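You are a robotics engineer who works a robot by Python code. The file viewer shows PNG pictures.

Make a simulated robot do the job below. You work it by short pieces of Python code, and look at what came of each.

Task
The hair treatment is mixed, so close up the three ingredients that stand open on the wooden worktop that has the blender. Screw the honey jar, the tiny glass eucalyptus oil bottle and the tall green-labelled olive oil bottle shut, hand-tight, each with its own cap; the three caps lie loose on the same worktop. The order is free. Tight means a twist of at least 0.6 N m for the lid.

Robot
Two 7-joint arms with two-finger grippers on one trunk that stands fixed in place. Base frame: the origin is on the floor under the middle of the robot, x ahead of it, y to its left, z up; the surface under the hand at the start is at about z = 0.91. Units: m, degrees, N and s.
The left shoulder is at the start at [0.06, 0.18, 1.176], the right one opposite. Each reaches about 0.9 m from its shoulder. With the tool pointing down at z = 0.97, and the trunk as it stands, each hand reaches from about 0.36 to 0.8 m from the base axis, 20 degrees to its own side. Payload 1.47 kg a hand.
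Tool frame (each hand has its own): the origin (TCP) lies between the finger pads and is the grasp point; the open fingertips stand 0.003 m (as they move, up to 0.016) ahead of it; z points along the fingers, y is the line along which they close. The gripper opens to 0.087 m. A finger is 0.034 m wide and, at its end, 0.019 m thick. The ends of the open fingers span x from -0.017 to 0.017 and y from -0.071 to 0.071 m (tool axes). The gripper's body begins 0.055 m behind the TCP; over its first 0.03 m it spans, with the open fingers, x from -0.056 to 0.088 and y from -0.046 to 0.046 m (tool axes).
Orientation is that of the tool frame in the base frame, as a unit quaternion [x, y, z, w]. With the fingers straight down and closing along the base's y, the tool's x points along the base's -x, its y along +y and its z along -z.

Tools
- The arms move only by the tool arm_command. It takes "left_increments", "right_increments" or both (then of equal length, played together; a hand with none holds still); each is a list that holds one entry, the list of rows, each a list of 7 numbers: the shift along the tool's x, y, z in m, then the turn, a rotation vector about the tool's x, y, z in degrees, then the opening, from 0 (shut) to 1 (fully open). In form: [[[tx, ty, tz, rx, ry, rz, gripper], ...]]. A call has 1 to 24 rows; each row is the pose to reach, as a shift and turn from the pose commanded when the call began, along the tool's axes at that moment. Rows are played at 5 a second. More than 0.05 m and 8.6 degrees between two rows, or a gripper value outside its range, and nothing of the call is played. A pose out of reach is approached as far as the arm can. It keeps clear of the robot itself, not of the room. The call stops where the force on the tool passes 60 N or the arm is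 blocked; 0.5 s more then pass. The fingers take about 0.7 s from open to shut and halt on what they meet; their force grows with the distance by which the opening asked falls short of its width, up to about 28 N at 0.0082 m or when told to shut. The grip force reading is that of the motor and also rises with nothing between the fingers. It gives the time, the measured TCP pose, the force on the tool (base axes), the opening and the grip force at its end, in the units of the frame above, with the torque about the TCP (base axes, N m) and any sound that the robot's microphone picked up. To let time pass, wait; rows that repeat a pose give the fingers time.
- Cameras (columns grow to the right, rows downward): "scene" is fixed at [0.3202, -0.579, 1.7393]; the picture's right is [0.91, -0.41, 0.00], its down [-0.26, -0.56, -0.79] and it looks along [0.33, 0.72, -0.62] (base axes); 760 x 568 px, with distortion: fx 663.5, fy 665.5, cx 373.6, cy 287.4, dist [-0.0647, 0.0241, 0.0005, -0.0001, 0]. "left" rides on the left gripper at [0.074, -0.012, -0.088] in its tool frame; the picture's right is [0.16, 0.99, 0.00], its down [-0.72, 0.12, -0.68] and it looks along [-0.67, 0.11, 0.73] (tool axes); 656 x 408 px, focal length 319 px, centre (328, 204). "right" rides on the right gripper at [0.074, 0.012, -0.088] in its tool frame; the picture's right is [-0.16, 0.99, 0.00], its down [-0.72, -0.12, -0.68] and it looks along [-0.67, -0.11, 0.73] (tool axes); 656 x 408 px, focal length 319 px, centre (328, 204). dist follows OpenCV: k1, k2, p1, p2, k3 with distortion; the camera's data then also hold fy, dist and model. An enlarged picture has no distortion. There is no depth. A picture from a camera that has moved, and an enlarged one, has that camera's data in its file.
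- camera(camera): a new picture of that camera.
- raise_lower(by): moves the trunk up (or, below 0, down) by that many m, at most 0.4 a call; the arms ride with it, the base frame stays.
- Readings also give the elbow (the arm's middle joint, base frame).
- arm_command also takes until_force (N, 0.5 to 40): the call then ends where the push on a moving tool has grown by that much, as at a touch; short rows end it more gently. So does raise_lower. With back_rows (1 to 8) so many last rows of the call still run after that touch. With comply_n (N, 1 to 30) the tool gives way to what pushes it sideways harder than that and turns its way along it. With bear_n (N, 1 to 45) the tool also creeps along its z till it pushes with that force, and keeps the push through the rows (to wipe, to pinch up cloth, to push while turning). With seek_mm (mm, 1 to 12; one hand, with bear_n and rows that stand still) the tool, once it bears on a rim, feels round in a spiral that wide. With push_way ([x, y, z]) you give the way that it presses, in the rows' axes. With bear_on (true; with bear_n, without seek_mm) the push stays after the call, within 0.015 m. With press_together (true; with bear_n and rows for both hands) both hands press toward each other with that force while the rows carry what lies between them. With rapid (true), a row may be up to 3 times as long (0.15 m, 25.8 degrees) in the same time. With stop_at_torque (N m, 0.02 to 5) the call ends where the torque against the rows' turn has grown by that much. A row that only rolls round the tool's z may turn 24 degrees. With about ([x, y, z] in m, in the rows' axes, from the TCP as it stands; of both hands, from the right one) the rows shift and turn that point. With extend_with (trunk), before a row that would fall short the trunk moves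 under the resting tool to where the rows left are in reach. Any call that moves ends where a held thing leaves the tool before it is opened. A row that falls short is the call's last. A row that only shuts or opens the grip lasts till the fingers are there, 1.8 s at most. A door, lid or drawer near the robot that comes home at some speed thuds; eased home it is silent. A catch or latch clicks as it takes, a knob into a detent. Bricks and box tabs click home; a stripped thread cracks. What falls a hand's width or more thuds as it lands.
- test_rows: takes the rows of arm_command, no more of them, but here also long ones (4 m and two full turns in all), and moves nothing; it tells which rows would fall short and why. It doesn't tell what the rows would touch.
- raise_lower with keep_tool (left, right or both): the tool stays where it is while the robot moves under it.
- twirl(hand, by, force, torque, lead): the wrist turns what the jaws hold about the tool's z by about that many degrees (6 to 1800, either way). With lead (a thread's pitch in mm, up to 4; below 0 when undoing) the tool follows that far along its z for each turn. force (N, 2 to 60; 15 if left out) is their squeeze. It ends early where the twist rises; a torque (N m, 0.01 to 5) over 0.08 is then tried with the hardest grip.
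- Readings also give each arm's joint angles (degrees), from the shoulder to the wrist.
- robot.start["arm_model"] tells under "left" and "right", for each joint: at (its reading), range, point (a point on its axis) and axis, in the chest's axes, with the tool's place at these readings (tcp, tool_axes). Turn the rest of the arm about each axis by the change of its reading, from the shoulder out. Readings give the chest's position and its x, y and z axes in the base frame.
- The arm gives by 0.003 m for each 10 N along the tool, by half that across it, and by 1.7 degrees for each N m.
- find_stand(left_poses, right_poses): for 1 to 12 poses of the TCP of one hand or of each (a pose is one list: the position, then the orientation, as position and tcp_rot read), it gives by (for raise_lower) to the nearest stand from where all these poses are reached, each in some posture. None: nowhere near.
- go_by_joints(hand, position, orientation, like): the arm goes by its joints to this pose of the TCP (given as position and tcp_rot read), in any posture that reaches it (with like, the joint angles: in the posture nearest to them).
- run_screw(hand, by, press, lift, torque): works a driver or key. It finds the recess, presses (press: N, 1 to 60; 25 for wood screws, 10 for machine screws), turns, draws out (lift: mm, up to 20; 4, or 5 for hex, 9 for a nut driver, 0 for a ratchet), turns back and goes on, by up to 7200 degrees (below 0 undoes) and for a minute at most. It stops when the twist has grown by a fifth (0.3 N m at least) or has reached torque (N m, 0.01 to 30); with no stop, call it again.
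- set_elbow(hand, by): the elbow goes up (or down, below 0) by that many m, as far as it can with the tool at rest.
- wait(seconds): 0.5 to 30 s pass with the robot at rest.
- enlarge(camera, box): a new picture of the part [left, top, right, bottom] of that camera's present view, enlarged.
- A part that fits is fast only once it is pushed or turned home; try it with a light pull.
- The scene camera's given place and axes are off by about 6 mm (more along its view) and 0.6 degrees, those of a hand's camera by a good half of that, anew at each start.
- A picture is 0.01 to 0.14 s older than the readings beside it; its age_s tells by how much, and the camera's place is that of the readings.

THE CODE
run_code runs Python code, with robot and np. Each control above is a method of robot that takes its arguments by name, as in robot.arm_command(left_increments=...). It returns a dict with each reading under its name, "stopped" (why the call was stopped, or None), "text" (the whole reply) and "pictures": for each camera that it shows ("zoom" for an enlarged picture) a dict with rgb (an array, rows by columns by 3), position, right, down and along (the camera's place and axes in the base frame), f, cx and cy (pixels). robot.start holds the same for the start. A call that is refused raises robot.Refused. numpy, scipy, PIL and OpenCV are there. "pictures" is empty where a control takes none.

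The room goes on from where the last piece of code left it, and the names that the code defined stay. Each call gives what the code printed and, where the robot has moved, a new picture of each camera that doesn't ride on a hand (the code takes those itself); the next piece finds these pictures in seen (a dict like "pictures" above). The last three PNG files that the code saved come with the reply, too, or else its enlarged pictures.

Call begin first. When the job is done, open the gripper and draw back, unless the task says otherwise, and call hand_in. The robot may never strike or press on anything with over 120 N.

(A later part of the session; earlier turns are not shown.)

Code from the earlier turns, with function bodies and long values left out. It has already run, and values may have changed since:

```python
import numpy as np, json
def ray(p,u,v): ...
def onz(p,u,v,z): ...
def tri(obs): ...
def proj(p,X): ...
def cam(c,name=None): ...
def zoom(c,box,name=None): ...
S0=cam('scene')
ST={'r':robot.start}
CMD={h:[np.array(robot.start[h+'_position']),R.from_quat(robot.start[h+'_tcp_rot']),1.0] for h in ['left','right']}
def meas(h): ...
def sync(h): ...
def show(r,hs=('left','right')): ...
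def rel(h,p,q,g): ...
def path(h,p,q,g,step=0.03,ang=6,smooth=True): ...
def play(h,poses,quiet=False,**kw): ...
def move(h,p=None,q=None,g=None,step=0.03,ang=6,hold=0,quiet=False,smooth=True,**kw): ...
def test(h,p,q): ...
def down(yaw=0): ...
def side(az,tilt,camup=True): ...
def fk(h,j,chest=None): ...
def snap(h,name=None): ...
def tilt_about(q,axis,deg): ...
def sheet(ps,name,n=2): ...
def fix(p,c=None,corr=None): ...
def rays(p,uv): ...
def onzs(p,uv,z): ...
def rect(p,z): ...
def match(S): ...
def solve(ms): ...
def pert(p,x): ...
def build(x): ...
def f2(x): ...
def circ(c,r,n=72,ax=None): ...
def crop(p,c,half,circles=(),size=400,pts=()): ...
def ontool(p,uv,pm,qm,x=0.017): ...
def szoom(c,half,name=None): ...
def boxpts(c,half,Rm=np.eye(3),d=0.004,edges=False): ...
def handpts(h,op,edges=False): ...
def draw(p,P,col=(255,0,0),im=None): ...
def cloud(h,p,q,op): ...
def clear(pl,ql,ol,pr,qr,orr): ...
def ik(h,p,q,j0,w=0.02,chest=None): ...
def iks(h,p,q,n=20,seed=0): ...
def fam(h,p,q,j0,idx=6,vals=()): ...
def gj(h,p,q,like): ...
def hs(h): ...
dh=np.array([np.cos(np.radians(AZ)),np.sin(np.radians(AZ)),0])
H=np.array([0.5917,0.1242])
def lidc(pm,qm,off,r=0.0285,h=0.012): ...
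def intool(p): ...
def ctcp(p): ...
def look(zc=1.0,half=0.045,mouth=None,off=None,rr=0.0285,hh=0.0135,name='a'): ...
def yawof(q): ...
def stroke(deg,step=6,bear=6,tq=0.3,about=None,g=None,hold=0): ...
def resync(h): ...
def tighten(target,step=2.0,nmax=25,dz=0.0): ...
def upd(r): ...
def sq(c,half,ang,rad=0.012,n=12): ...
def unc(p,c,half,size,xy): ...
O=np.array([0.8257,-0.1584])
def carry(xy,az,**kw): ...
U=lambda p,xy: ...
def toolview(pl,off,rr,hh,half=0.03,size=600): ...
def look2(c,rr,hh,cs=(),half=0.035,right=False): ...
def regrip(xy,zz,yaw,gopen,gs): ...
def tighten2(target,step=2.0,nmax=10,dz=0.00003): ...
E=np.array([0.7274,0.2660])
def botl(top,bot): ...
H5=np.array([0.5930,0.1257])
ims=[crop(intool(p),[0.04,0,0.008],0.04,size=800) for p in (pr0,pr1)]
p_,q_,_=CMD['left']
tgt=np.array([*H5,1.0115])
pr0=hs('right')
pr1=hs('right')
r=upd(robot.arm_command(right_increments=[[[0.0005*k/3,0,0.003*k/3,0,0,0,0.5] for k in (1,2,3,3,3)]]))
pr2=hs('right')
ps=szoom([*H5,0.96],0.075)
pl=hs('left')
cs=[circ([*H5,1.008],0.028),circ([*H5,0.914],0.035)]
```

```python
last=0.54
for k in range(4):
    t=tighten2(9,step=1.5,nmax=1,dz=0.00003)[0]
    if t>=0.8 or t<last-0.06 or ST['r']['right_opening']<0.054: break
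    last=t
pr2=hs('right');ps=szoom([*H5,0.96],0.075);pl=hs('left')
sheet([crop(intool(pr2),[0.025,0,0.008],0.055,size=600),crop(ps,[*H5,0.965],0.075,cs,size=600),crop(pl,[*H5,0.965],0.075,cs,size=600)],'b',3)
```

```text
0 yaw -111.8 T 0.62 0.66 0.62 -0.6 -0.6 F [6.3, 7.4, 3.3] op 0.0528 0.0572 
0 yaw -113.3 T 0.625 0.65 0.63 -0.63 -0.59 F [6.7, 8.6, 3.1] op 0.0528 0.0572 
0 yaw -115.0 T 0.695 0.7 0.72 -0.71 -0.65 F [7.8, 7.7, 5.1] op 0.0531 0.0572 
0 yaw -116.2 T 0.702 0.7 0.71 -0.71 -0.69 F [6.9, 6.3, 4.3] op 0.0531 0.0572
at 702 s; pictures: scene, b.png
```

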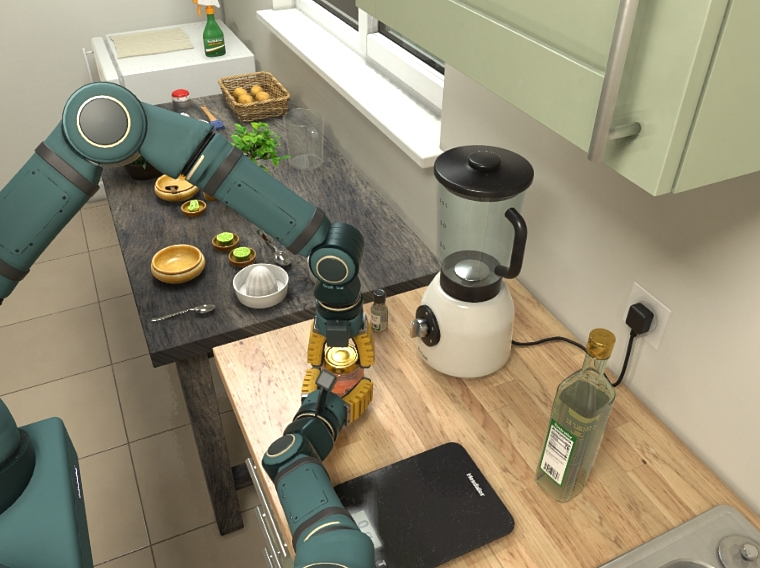

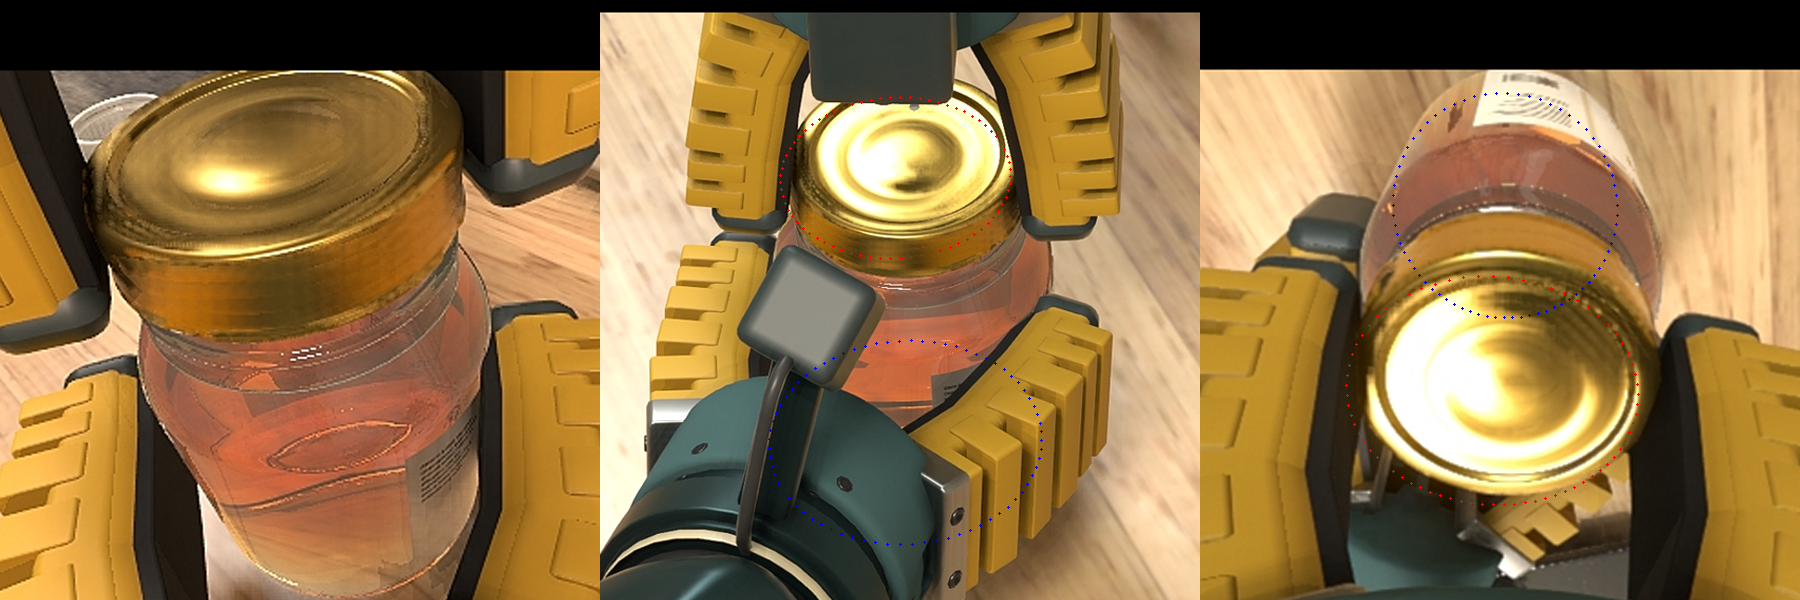

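```python
p_,q_,_=CMD['right'];p_=p_-0.003*dh
play('right',[(p_+0.002*dh,q_,0.5),(p_+0.001*dh,q_,0.56)]+[(p_,q_,g) for g in (0.60,0.63,0.66,0.70,0.74,0.80,0.88,1,1)],quiet=True)
pl_,ql_,_=CMD['left'];pl_=pl_+[0,0,0.002]
play('left',[(pl_,ql_,g) for g in (0.5,0.54,0.58,0.62,0.66,0.70,0.70)],quiet=True);resync('left')
move('left',[*H5,1.07],step=0.01,quiet=True);resync('right')
p_=CMD['right'][0]
move('right',p_-0.055*dh+[0,0,0.01],step=0.012,quiet=True)
move('right',[0.52,-0.07,1.12],quiet=True)
V=[]
for yaw in (-170,-115):
    r=move('left',[*H5,1.07],down(yaw),quiet=True,hold=1);V.append(resync('left'))
H6=H5+0.011*dh[:2]
V.append(szoom([*H5,0.96],0.075))
cs=[circ([*H6,1.0085],0.028),circ([*H6,1.008],0.0232),circ([*H6,0.914],0.035)]
sheet([crop(p,[*H6,0.995],0.05,cs,size=600) for p in V[:2]]+[crop(V[2],[*H,0.965],0.075,cs,size=600)],'a',3);show(ST['r']);print(H6)
```

```text
t 720.8 stopped None
  left [0.5922 0.1264 1.0709] z [ 0.005 -0.004 -1.   ] x [ 0.428  0.904 -0.002] F [0.0, 0.9, 0.2] T [0.02, 0.04, -0.01] op 0.062 g 3.5 
     j [2.7, 40.6, 16.5, 91.8, -36.4, 58.2, -82.8] el [0.3225, 0.2683, 1.4141]
  right [ 0.5199 -0.0697  1.1193] z [ 0.631  0.756 -0.173] x [0.108 0.136 0.985] F [-0.1, 0.0, -0.6] T [0.01, 0.01, -0.02] op 0.087 g 0.0 
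     j [60.8, 52.9, 65.0, 134.5, -36.4, -20.1, 134.7] el [0.235, -0.4808, 1.2873]
[0.6001 0.1341]
at 721 s; pictures: scene, a.png
```

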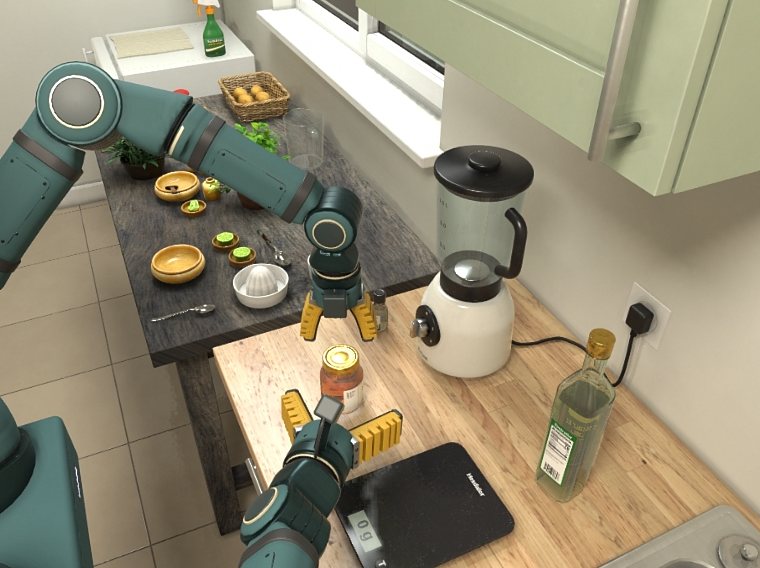

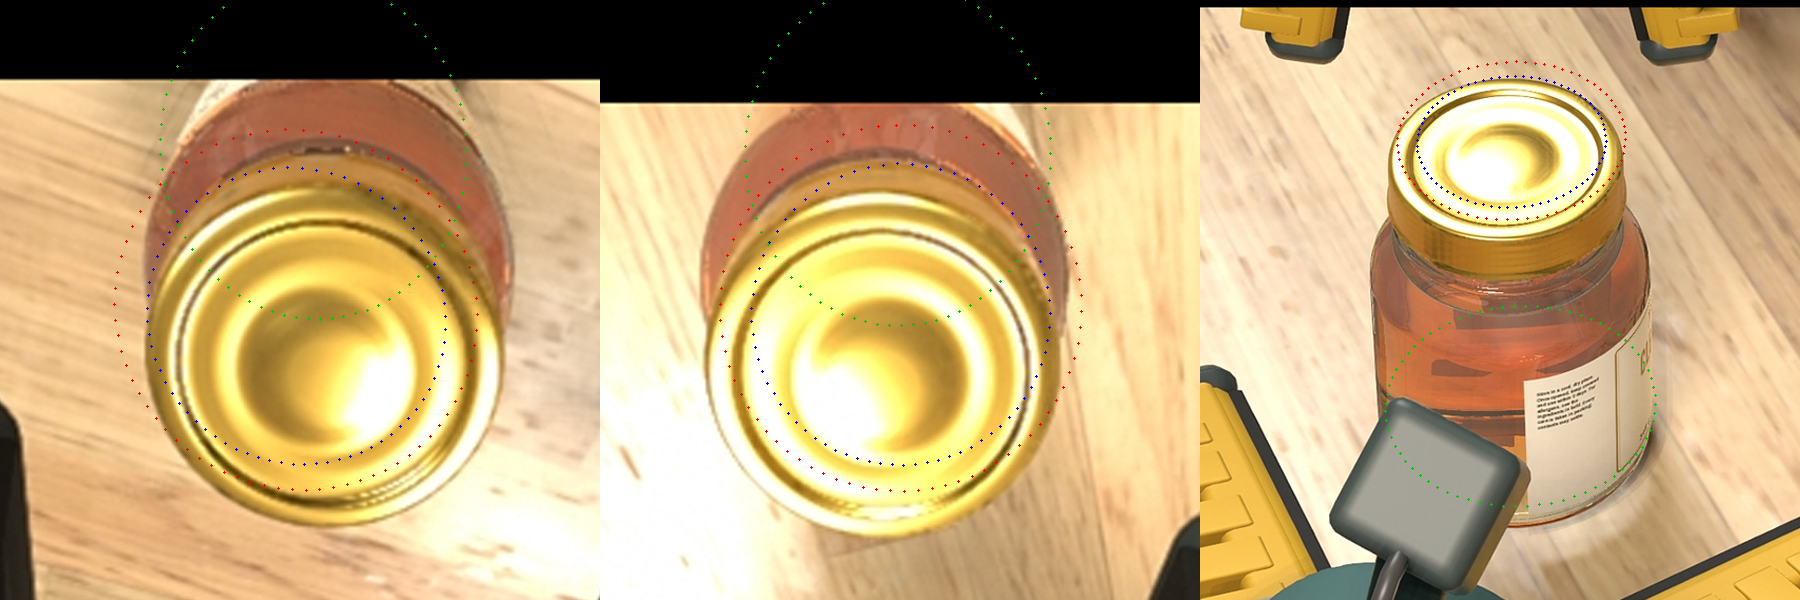

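```python
U=lambda p,xy: unc(p,[*H6,0.995],0.05,600,xy)
c=(onz(*U(V[0],(326,360)),1.008)+onz(*U(V[1],(282,373)),1.008))/2;print(c,onz(*U(V[0],(326,360)),1.008))
tgt=np.array([c[0],c[1],1.0105])
move('left',[c[0],c[1],1.035],down(-115),quiet=True,hold=1);resync('left')
r=move('left',tgt,down(-115),step=0.006,hold=1,until_force=5,quiet=True)
assert not r['stopped']
play('left',[(tgt,down(-115),g) for g in (0.64,0.6,0.55,0.42,0.42,0.42)])
r=move('left',tgt+[0,0,0.0045],step=0.0015,hold=2)
r=move('left',[0.5925,0.125,1.015],down(-89),step=0.004,ang=4,hold=1)
if r['left_opening']<0.06:
    r=move('left',[0.5925,0.125,1.006],step=0.001,until_force=4)
p_,q_,_=CMD['left']
play('left',[(p_,q_,g) for g in (0.54,0.58,0.62,0.66,0.72,0.72)],quiet=True);resync('left')
move('left',[0.5925,0.125,1.10],step=0.015,quiet=True)
ps=szoom([*H,0.96],0.075,'a')
```

```text
[0.5962 0.1284 1.008 ] [0.5972 0.1284 1.008 ]
t 725.4 stopped None
  left [0.5967 0.1295 1.011 ] z [ 0.001 -0.002 -1.   ] x [ 0.421  0.907 -0.001] F [-0.6, 0.6, 1.8] T [-0.05, -0.07, 0.04] op 0.0524 g 27.8 
     j [3.6, 45.9, 14.1, 92.4, -39.1, 52.2, -81.3] el [0.3439, 0.2689, 1.3846]
t 726.9 stopped None
  left [0.5965 0.1291 1.0123] z [-0.003  0.001 -1.   ] x [ 0.42   0.908 -0.001] F [-0.4, 0.1, -5.0] T [0.02, 0.02, 0.0] op 0.0512 g 25.8 
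     j [3.5, 45.8, 14.1, 92.2, -38.9, 52.6, -81.3] el [0.3446, 0.2661, 1.3883]
t 729.1 stopped None
  left [0.5932 0.1248 1.0149] z [-0.003 -0.    -1.   ] x [-0.025  1.     0.   ] F [-0.7, 0.2, -5.8] T [0.02, -0.01, -0.02] op 0.0512 g 25.8 
     j [-0.8, 44.9, 8.5, 92.8, -34.2, 50.9, -57.8] el [0.3421, 0.2493, 1.3966]
  !! stopped in row 7 (left hand): the force on the tool changed by as much as was asked; the commanded pose now lies on the row's line, as far along as the tool got err 0.007 0.5
t 730.9 stopped stopped in row 7 (left hand): the force on the tool changed by as much as was asked; the commanded pose now lies on the row's line, as far along as the tool got
  left [0.5933 0.1253 1.0129] z [-0.003 -0.    -1.   ] x [-0.025  1.     0.   ] F [0.1, 0.2, -4.9] T [0.0, 0.01, 0.03] op 0.0512 g 26.0 
     j [-0.7, 45.2, 8.4, 92.7, -34.3, 50.6, -57.8] el [0.3422, 0.2471, 1.3939]
at 735 s; pictures: scene, a.png
```

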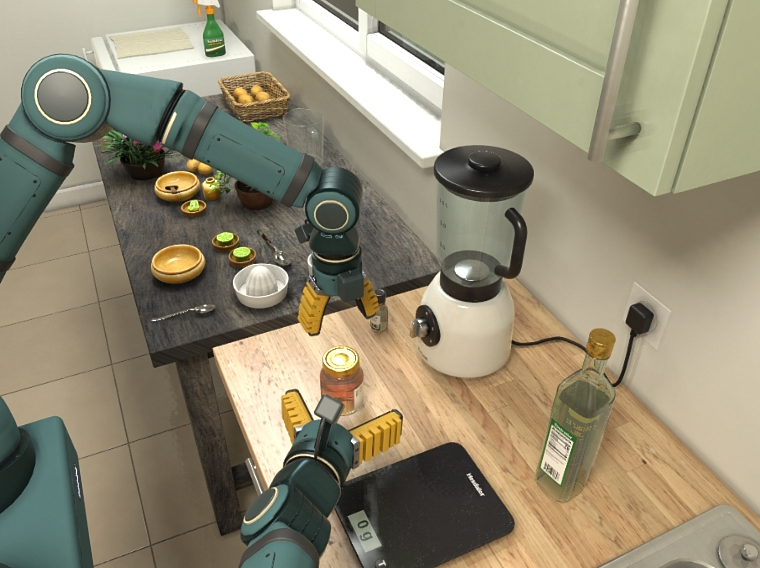

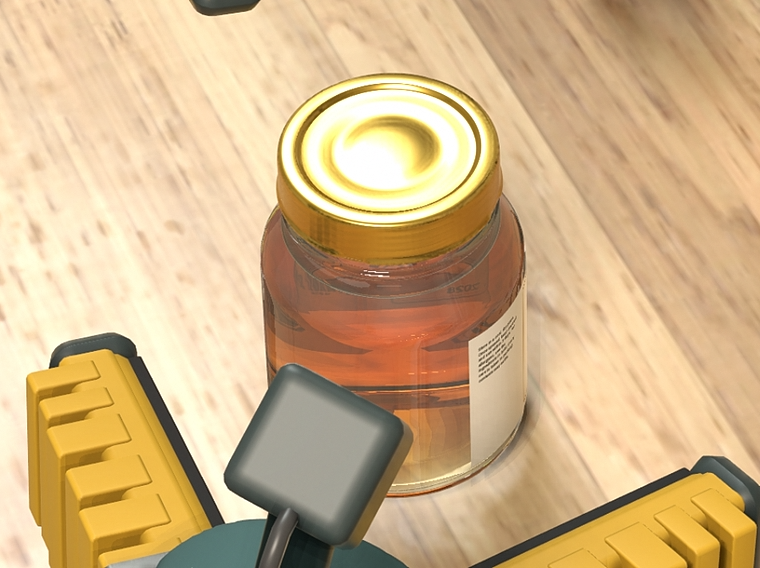

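```python
move('left',[0.46,0.28,1.25],down(-30),g=1,quiet=True)
r=move('right',[0.45,-0.16,1.18],side(45,12),g=1,quiet=True)
r=upd(robot.wait(seconds=2));show(r)
S9=cam('scene')
sheet([S0,S9],'a',2)
ims=[crop(szoom(c,h*1.2),c,h,size=550) for c,h in (([*H,0.965],0.07),([*E,0.955],0.06),([*O,1.06],0.17))]
sheet(ims,'b',3)
```

```text
t 742.1 stopped None
  left [0.4607 0.2781 1.2515] z [-0.003  0.003 -1.   ] x [-0.866  0.5    0.004] F [-0.5, 0.1, 0.3] T [0.01, 0.0, 0.0] op 0.0869 g 0.1 
     j [0.8, 5.3, 0.9, 103.7, -21.4, 72.3, -23.1] el [0.129, 0.3015, 1.513]
  right [ 0.4499 -0.1599  1.1806] z [ 0.69   0.692 -0.211] x [0.15  0.149 0.977] F [-0.4, -0.6, 0.6] T [-0.04, -0.01, -0.02] op 0.087 g 0.0 
     j [93.4, 47.4, 91.8, 144.9, -35.3, -7.6, 140.6] el [0.0805, -0.5183, 1.3152]
at 742 s; pictures: scene, a.png, b.png
```

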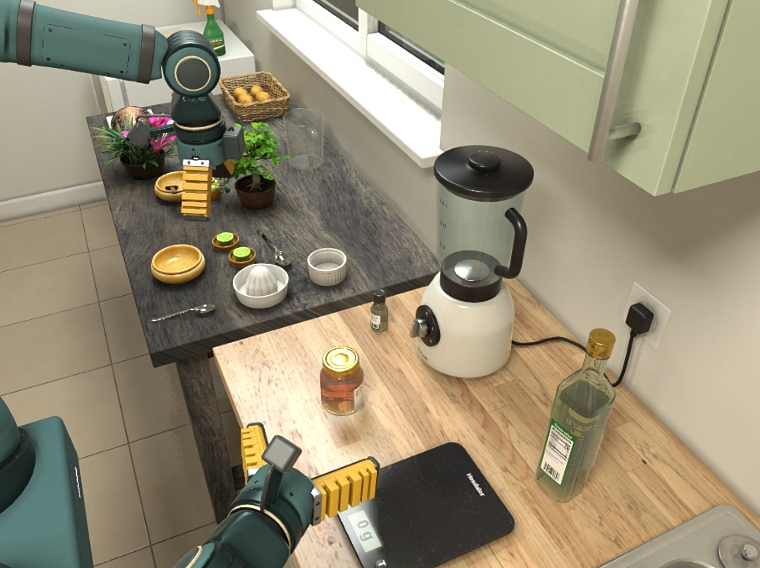

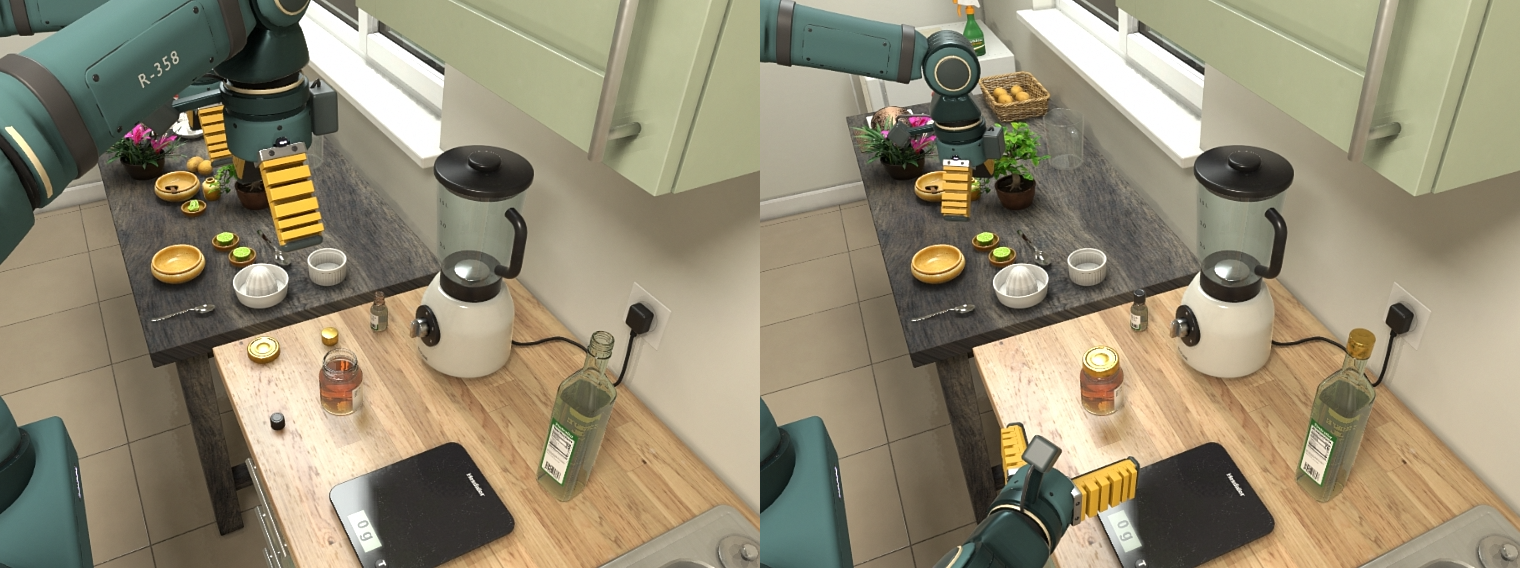

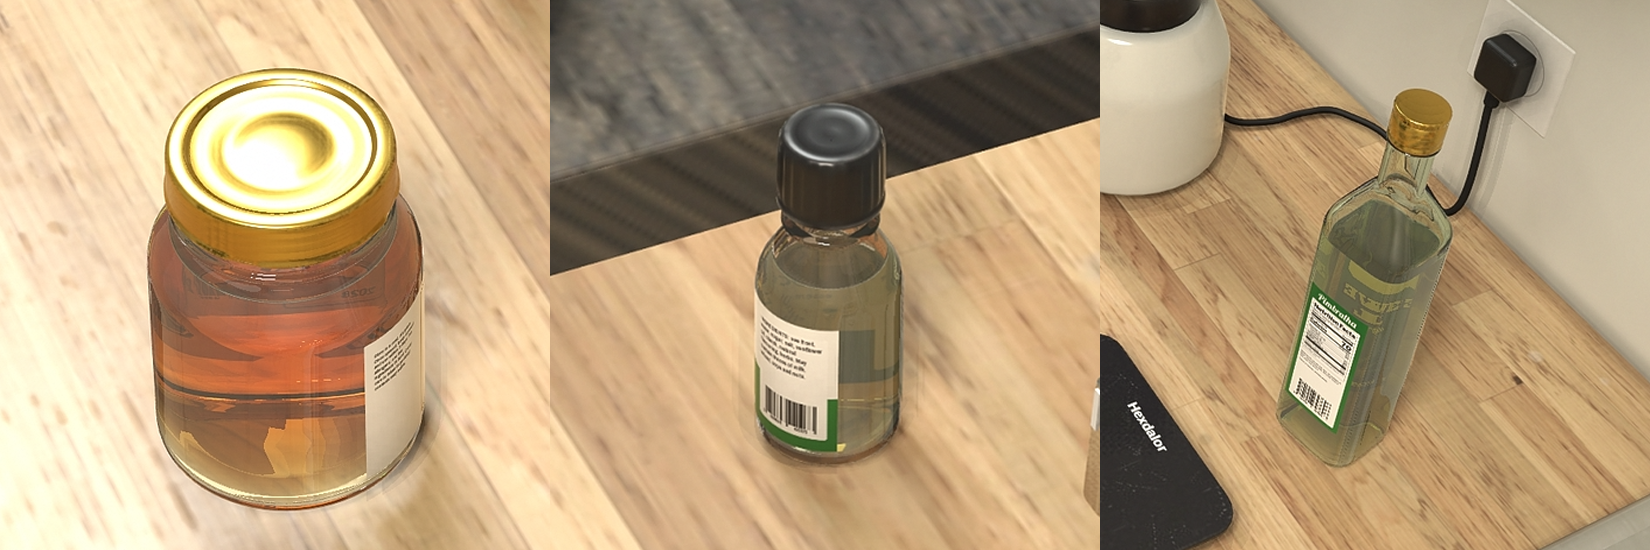

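Request:
hand_in()

```text
Handed in.
```

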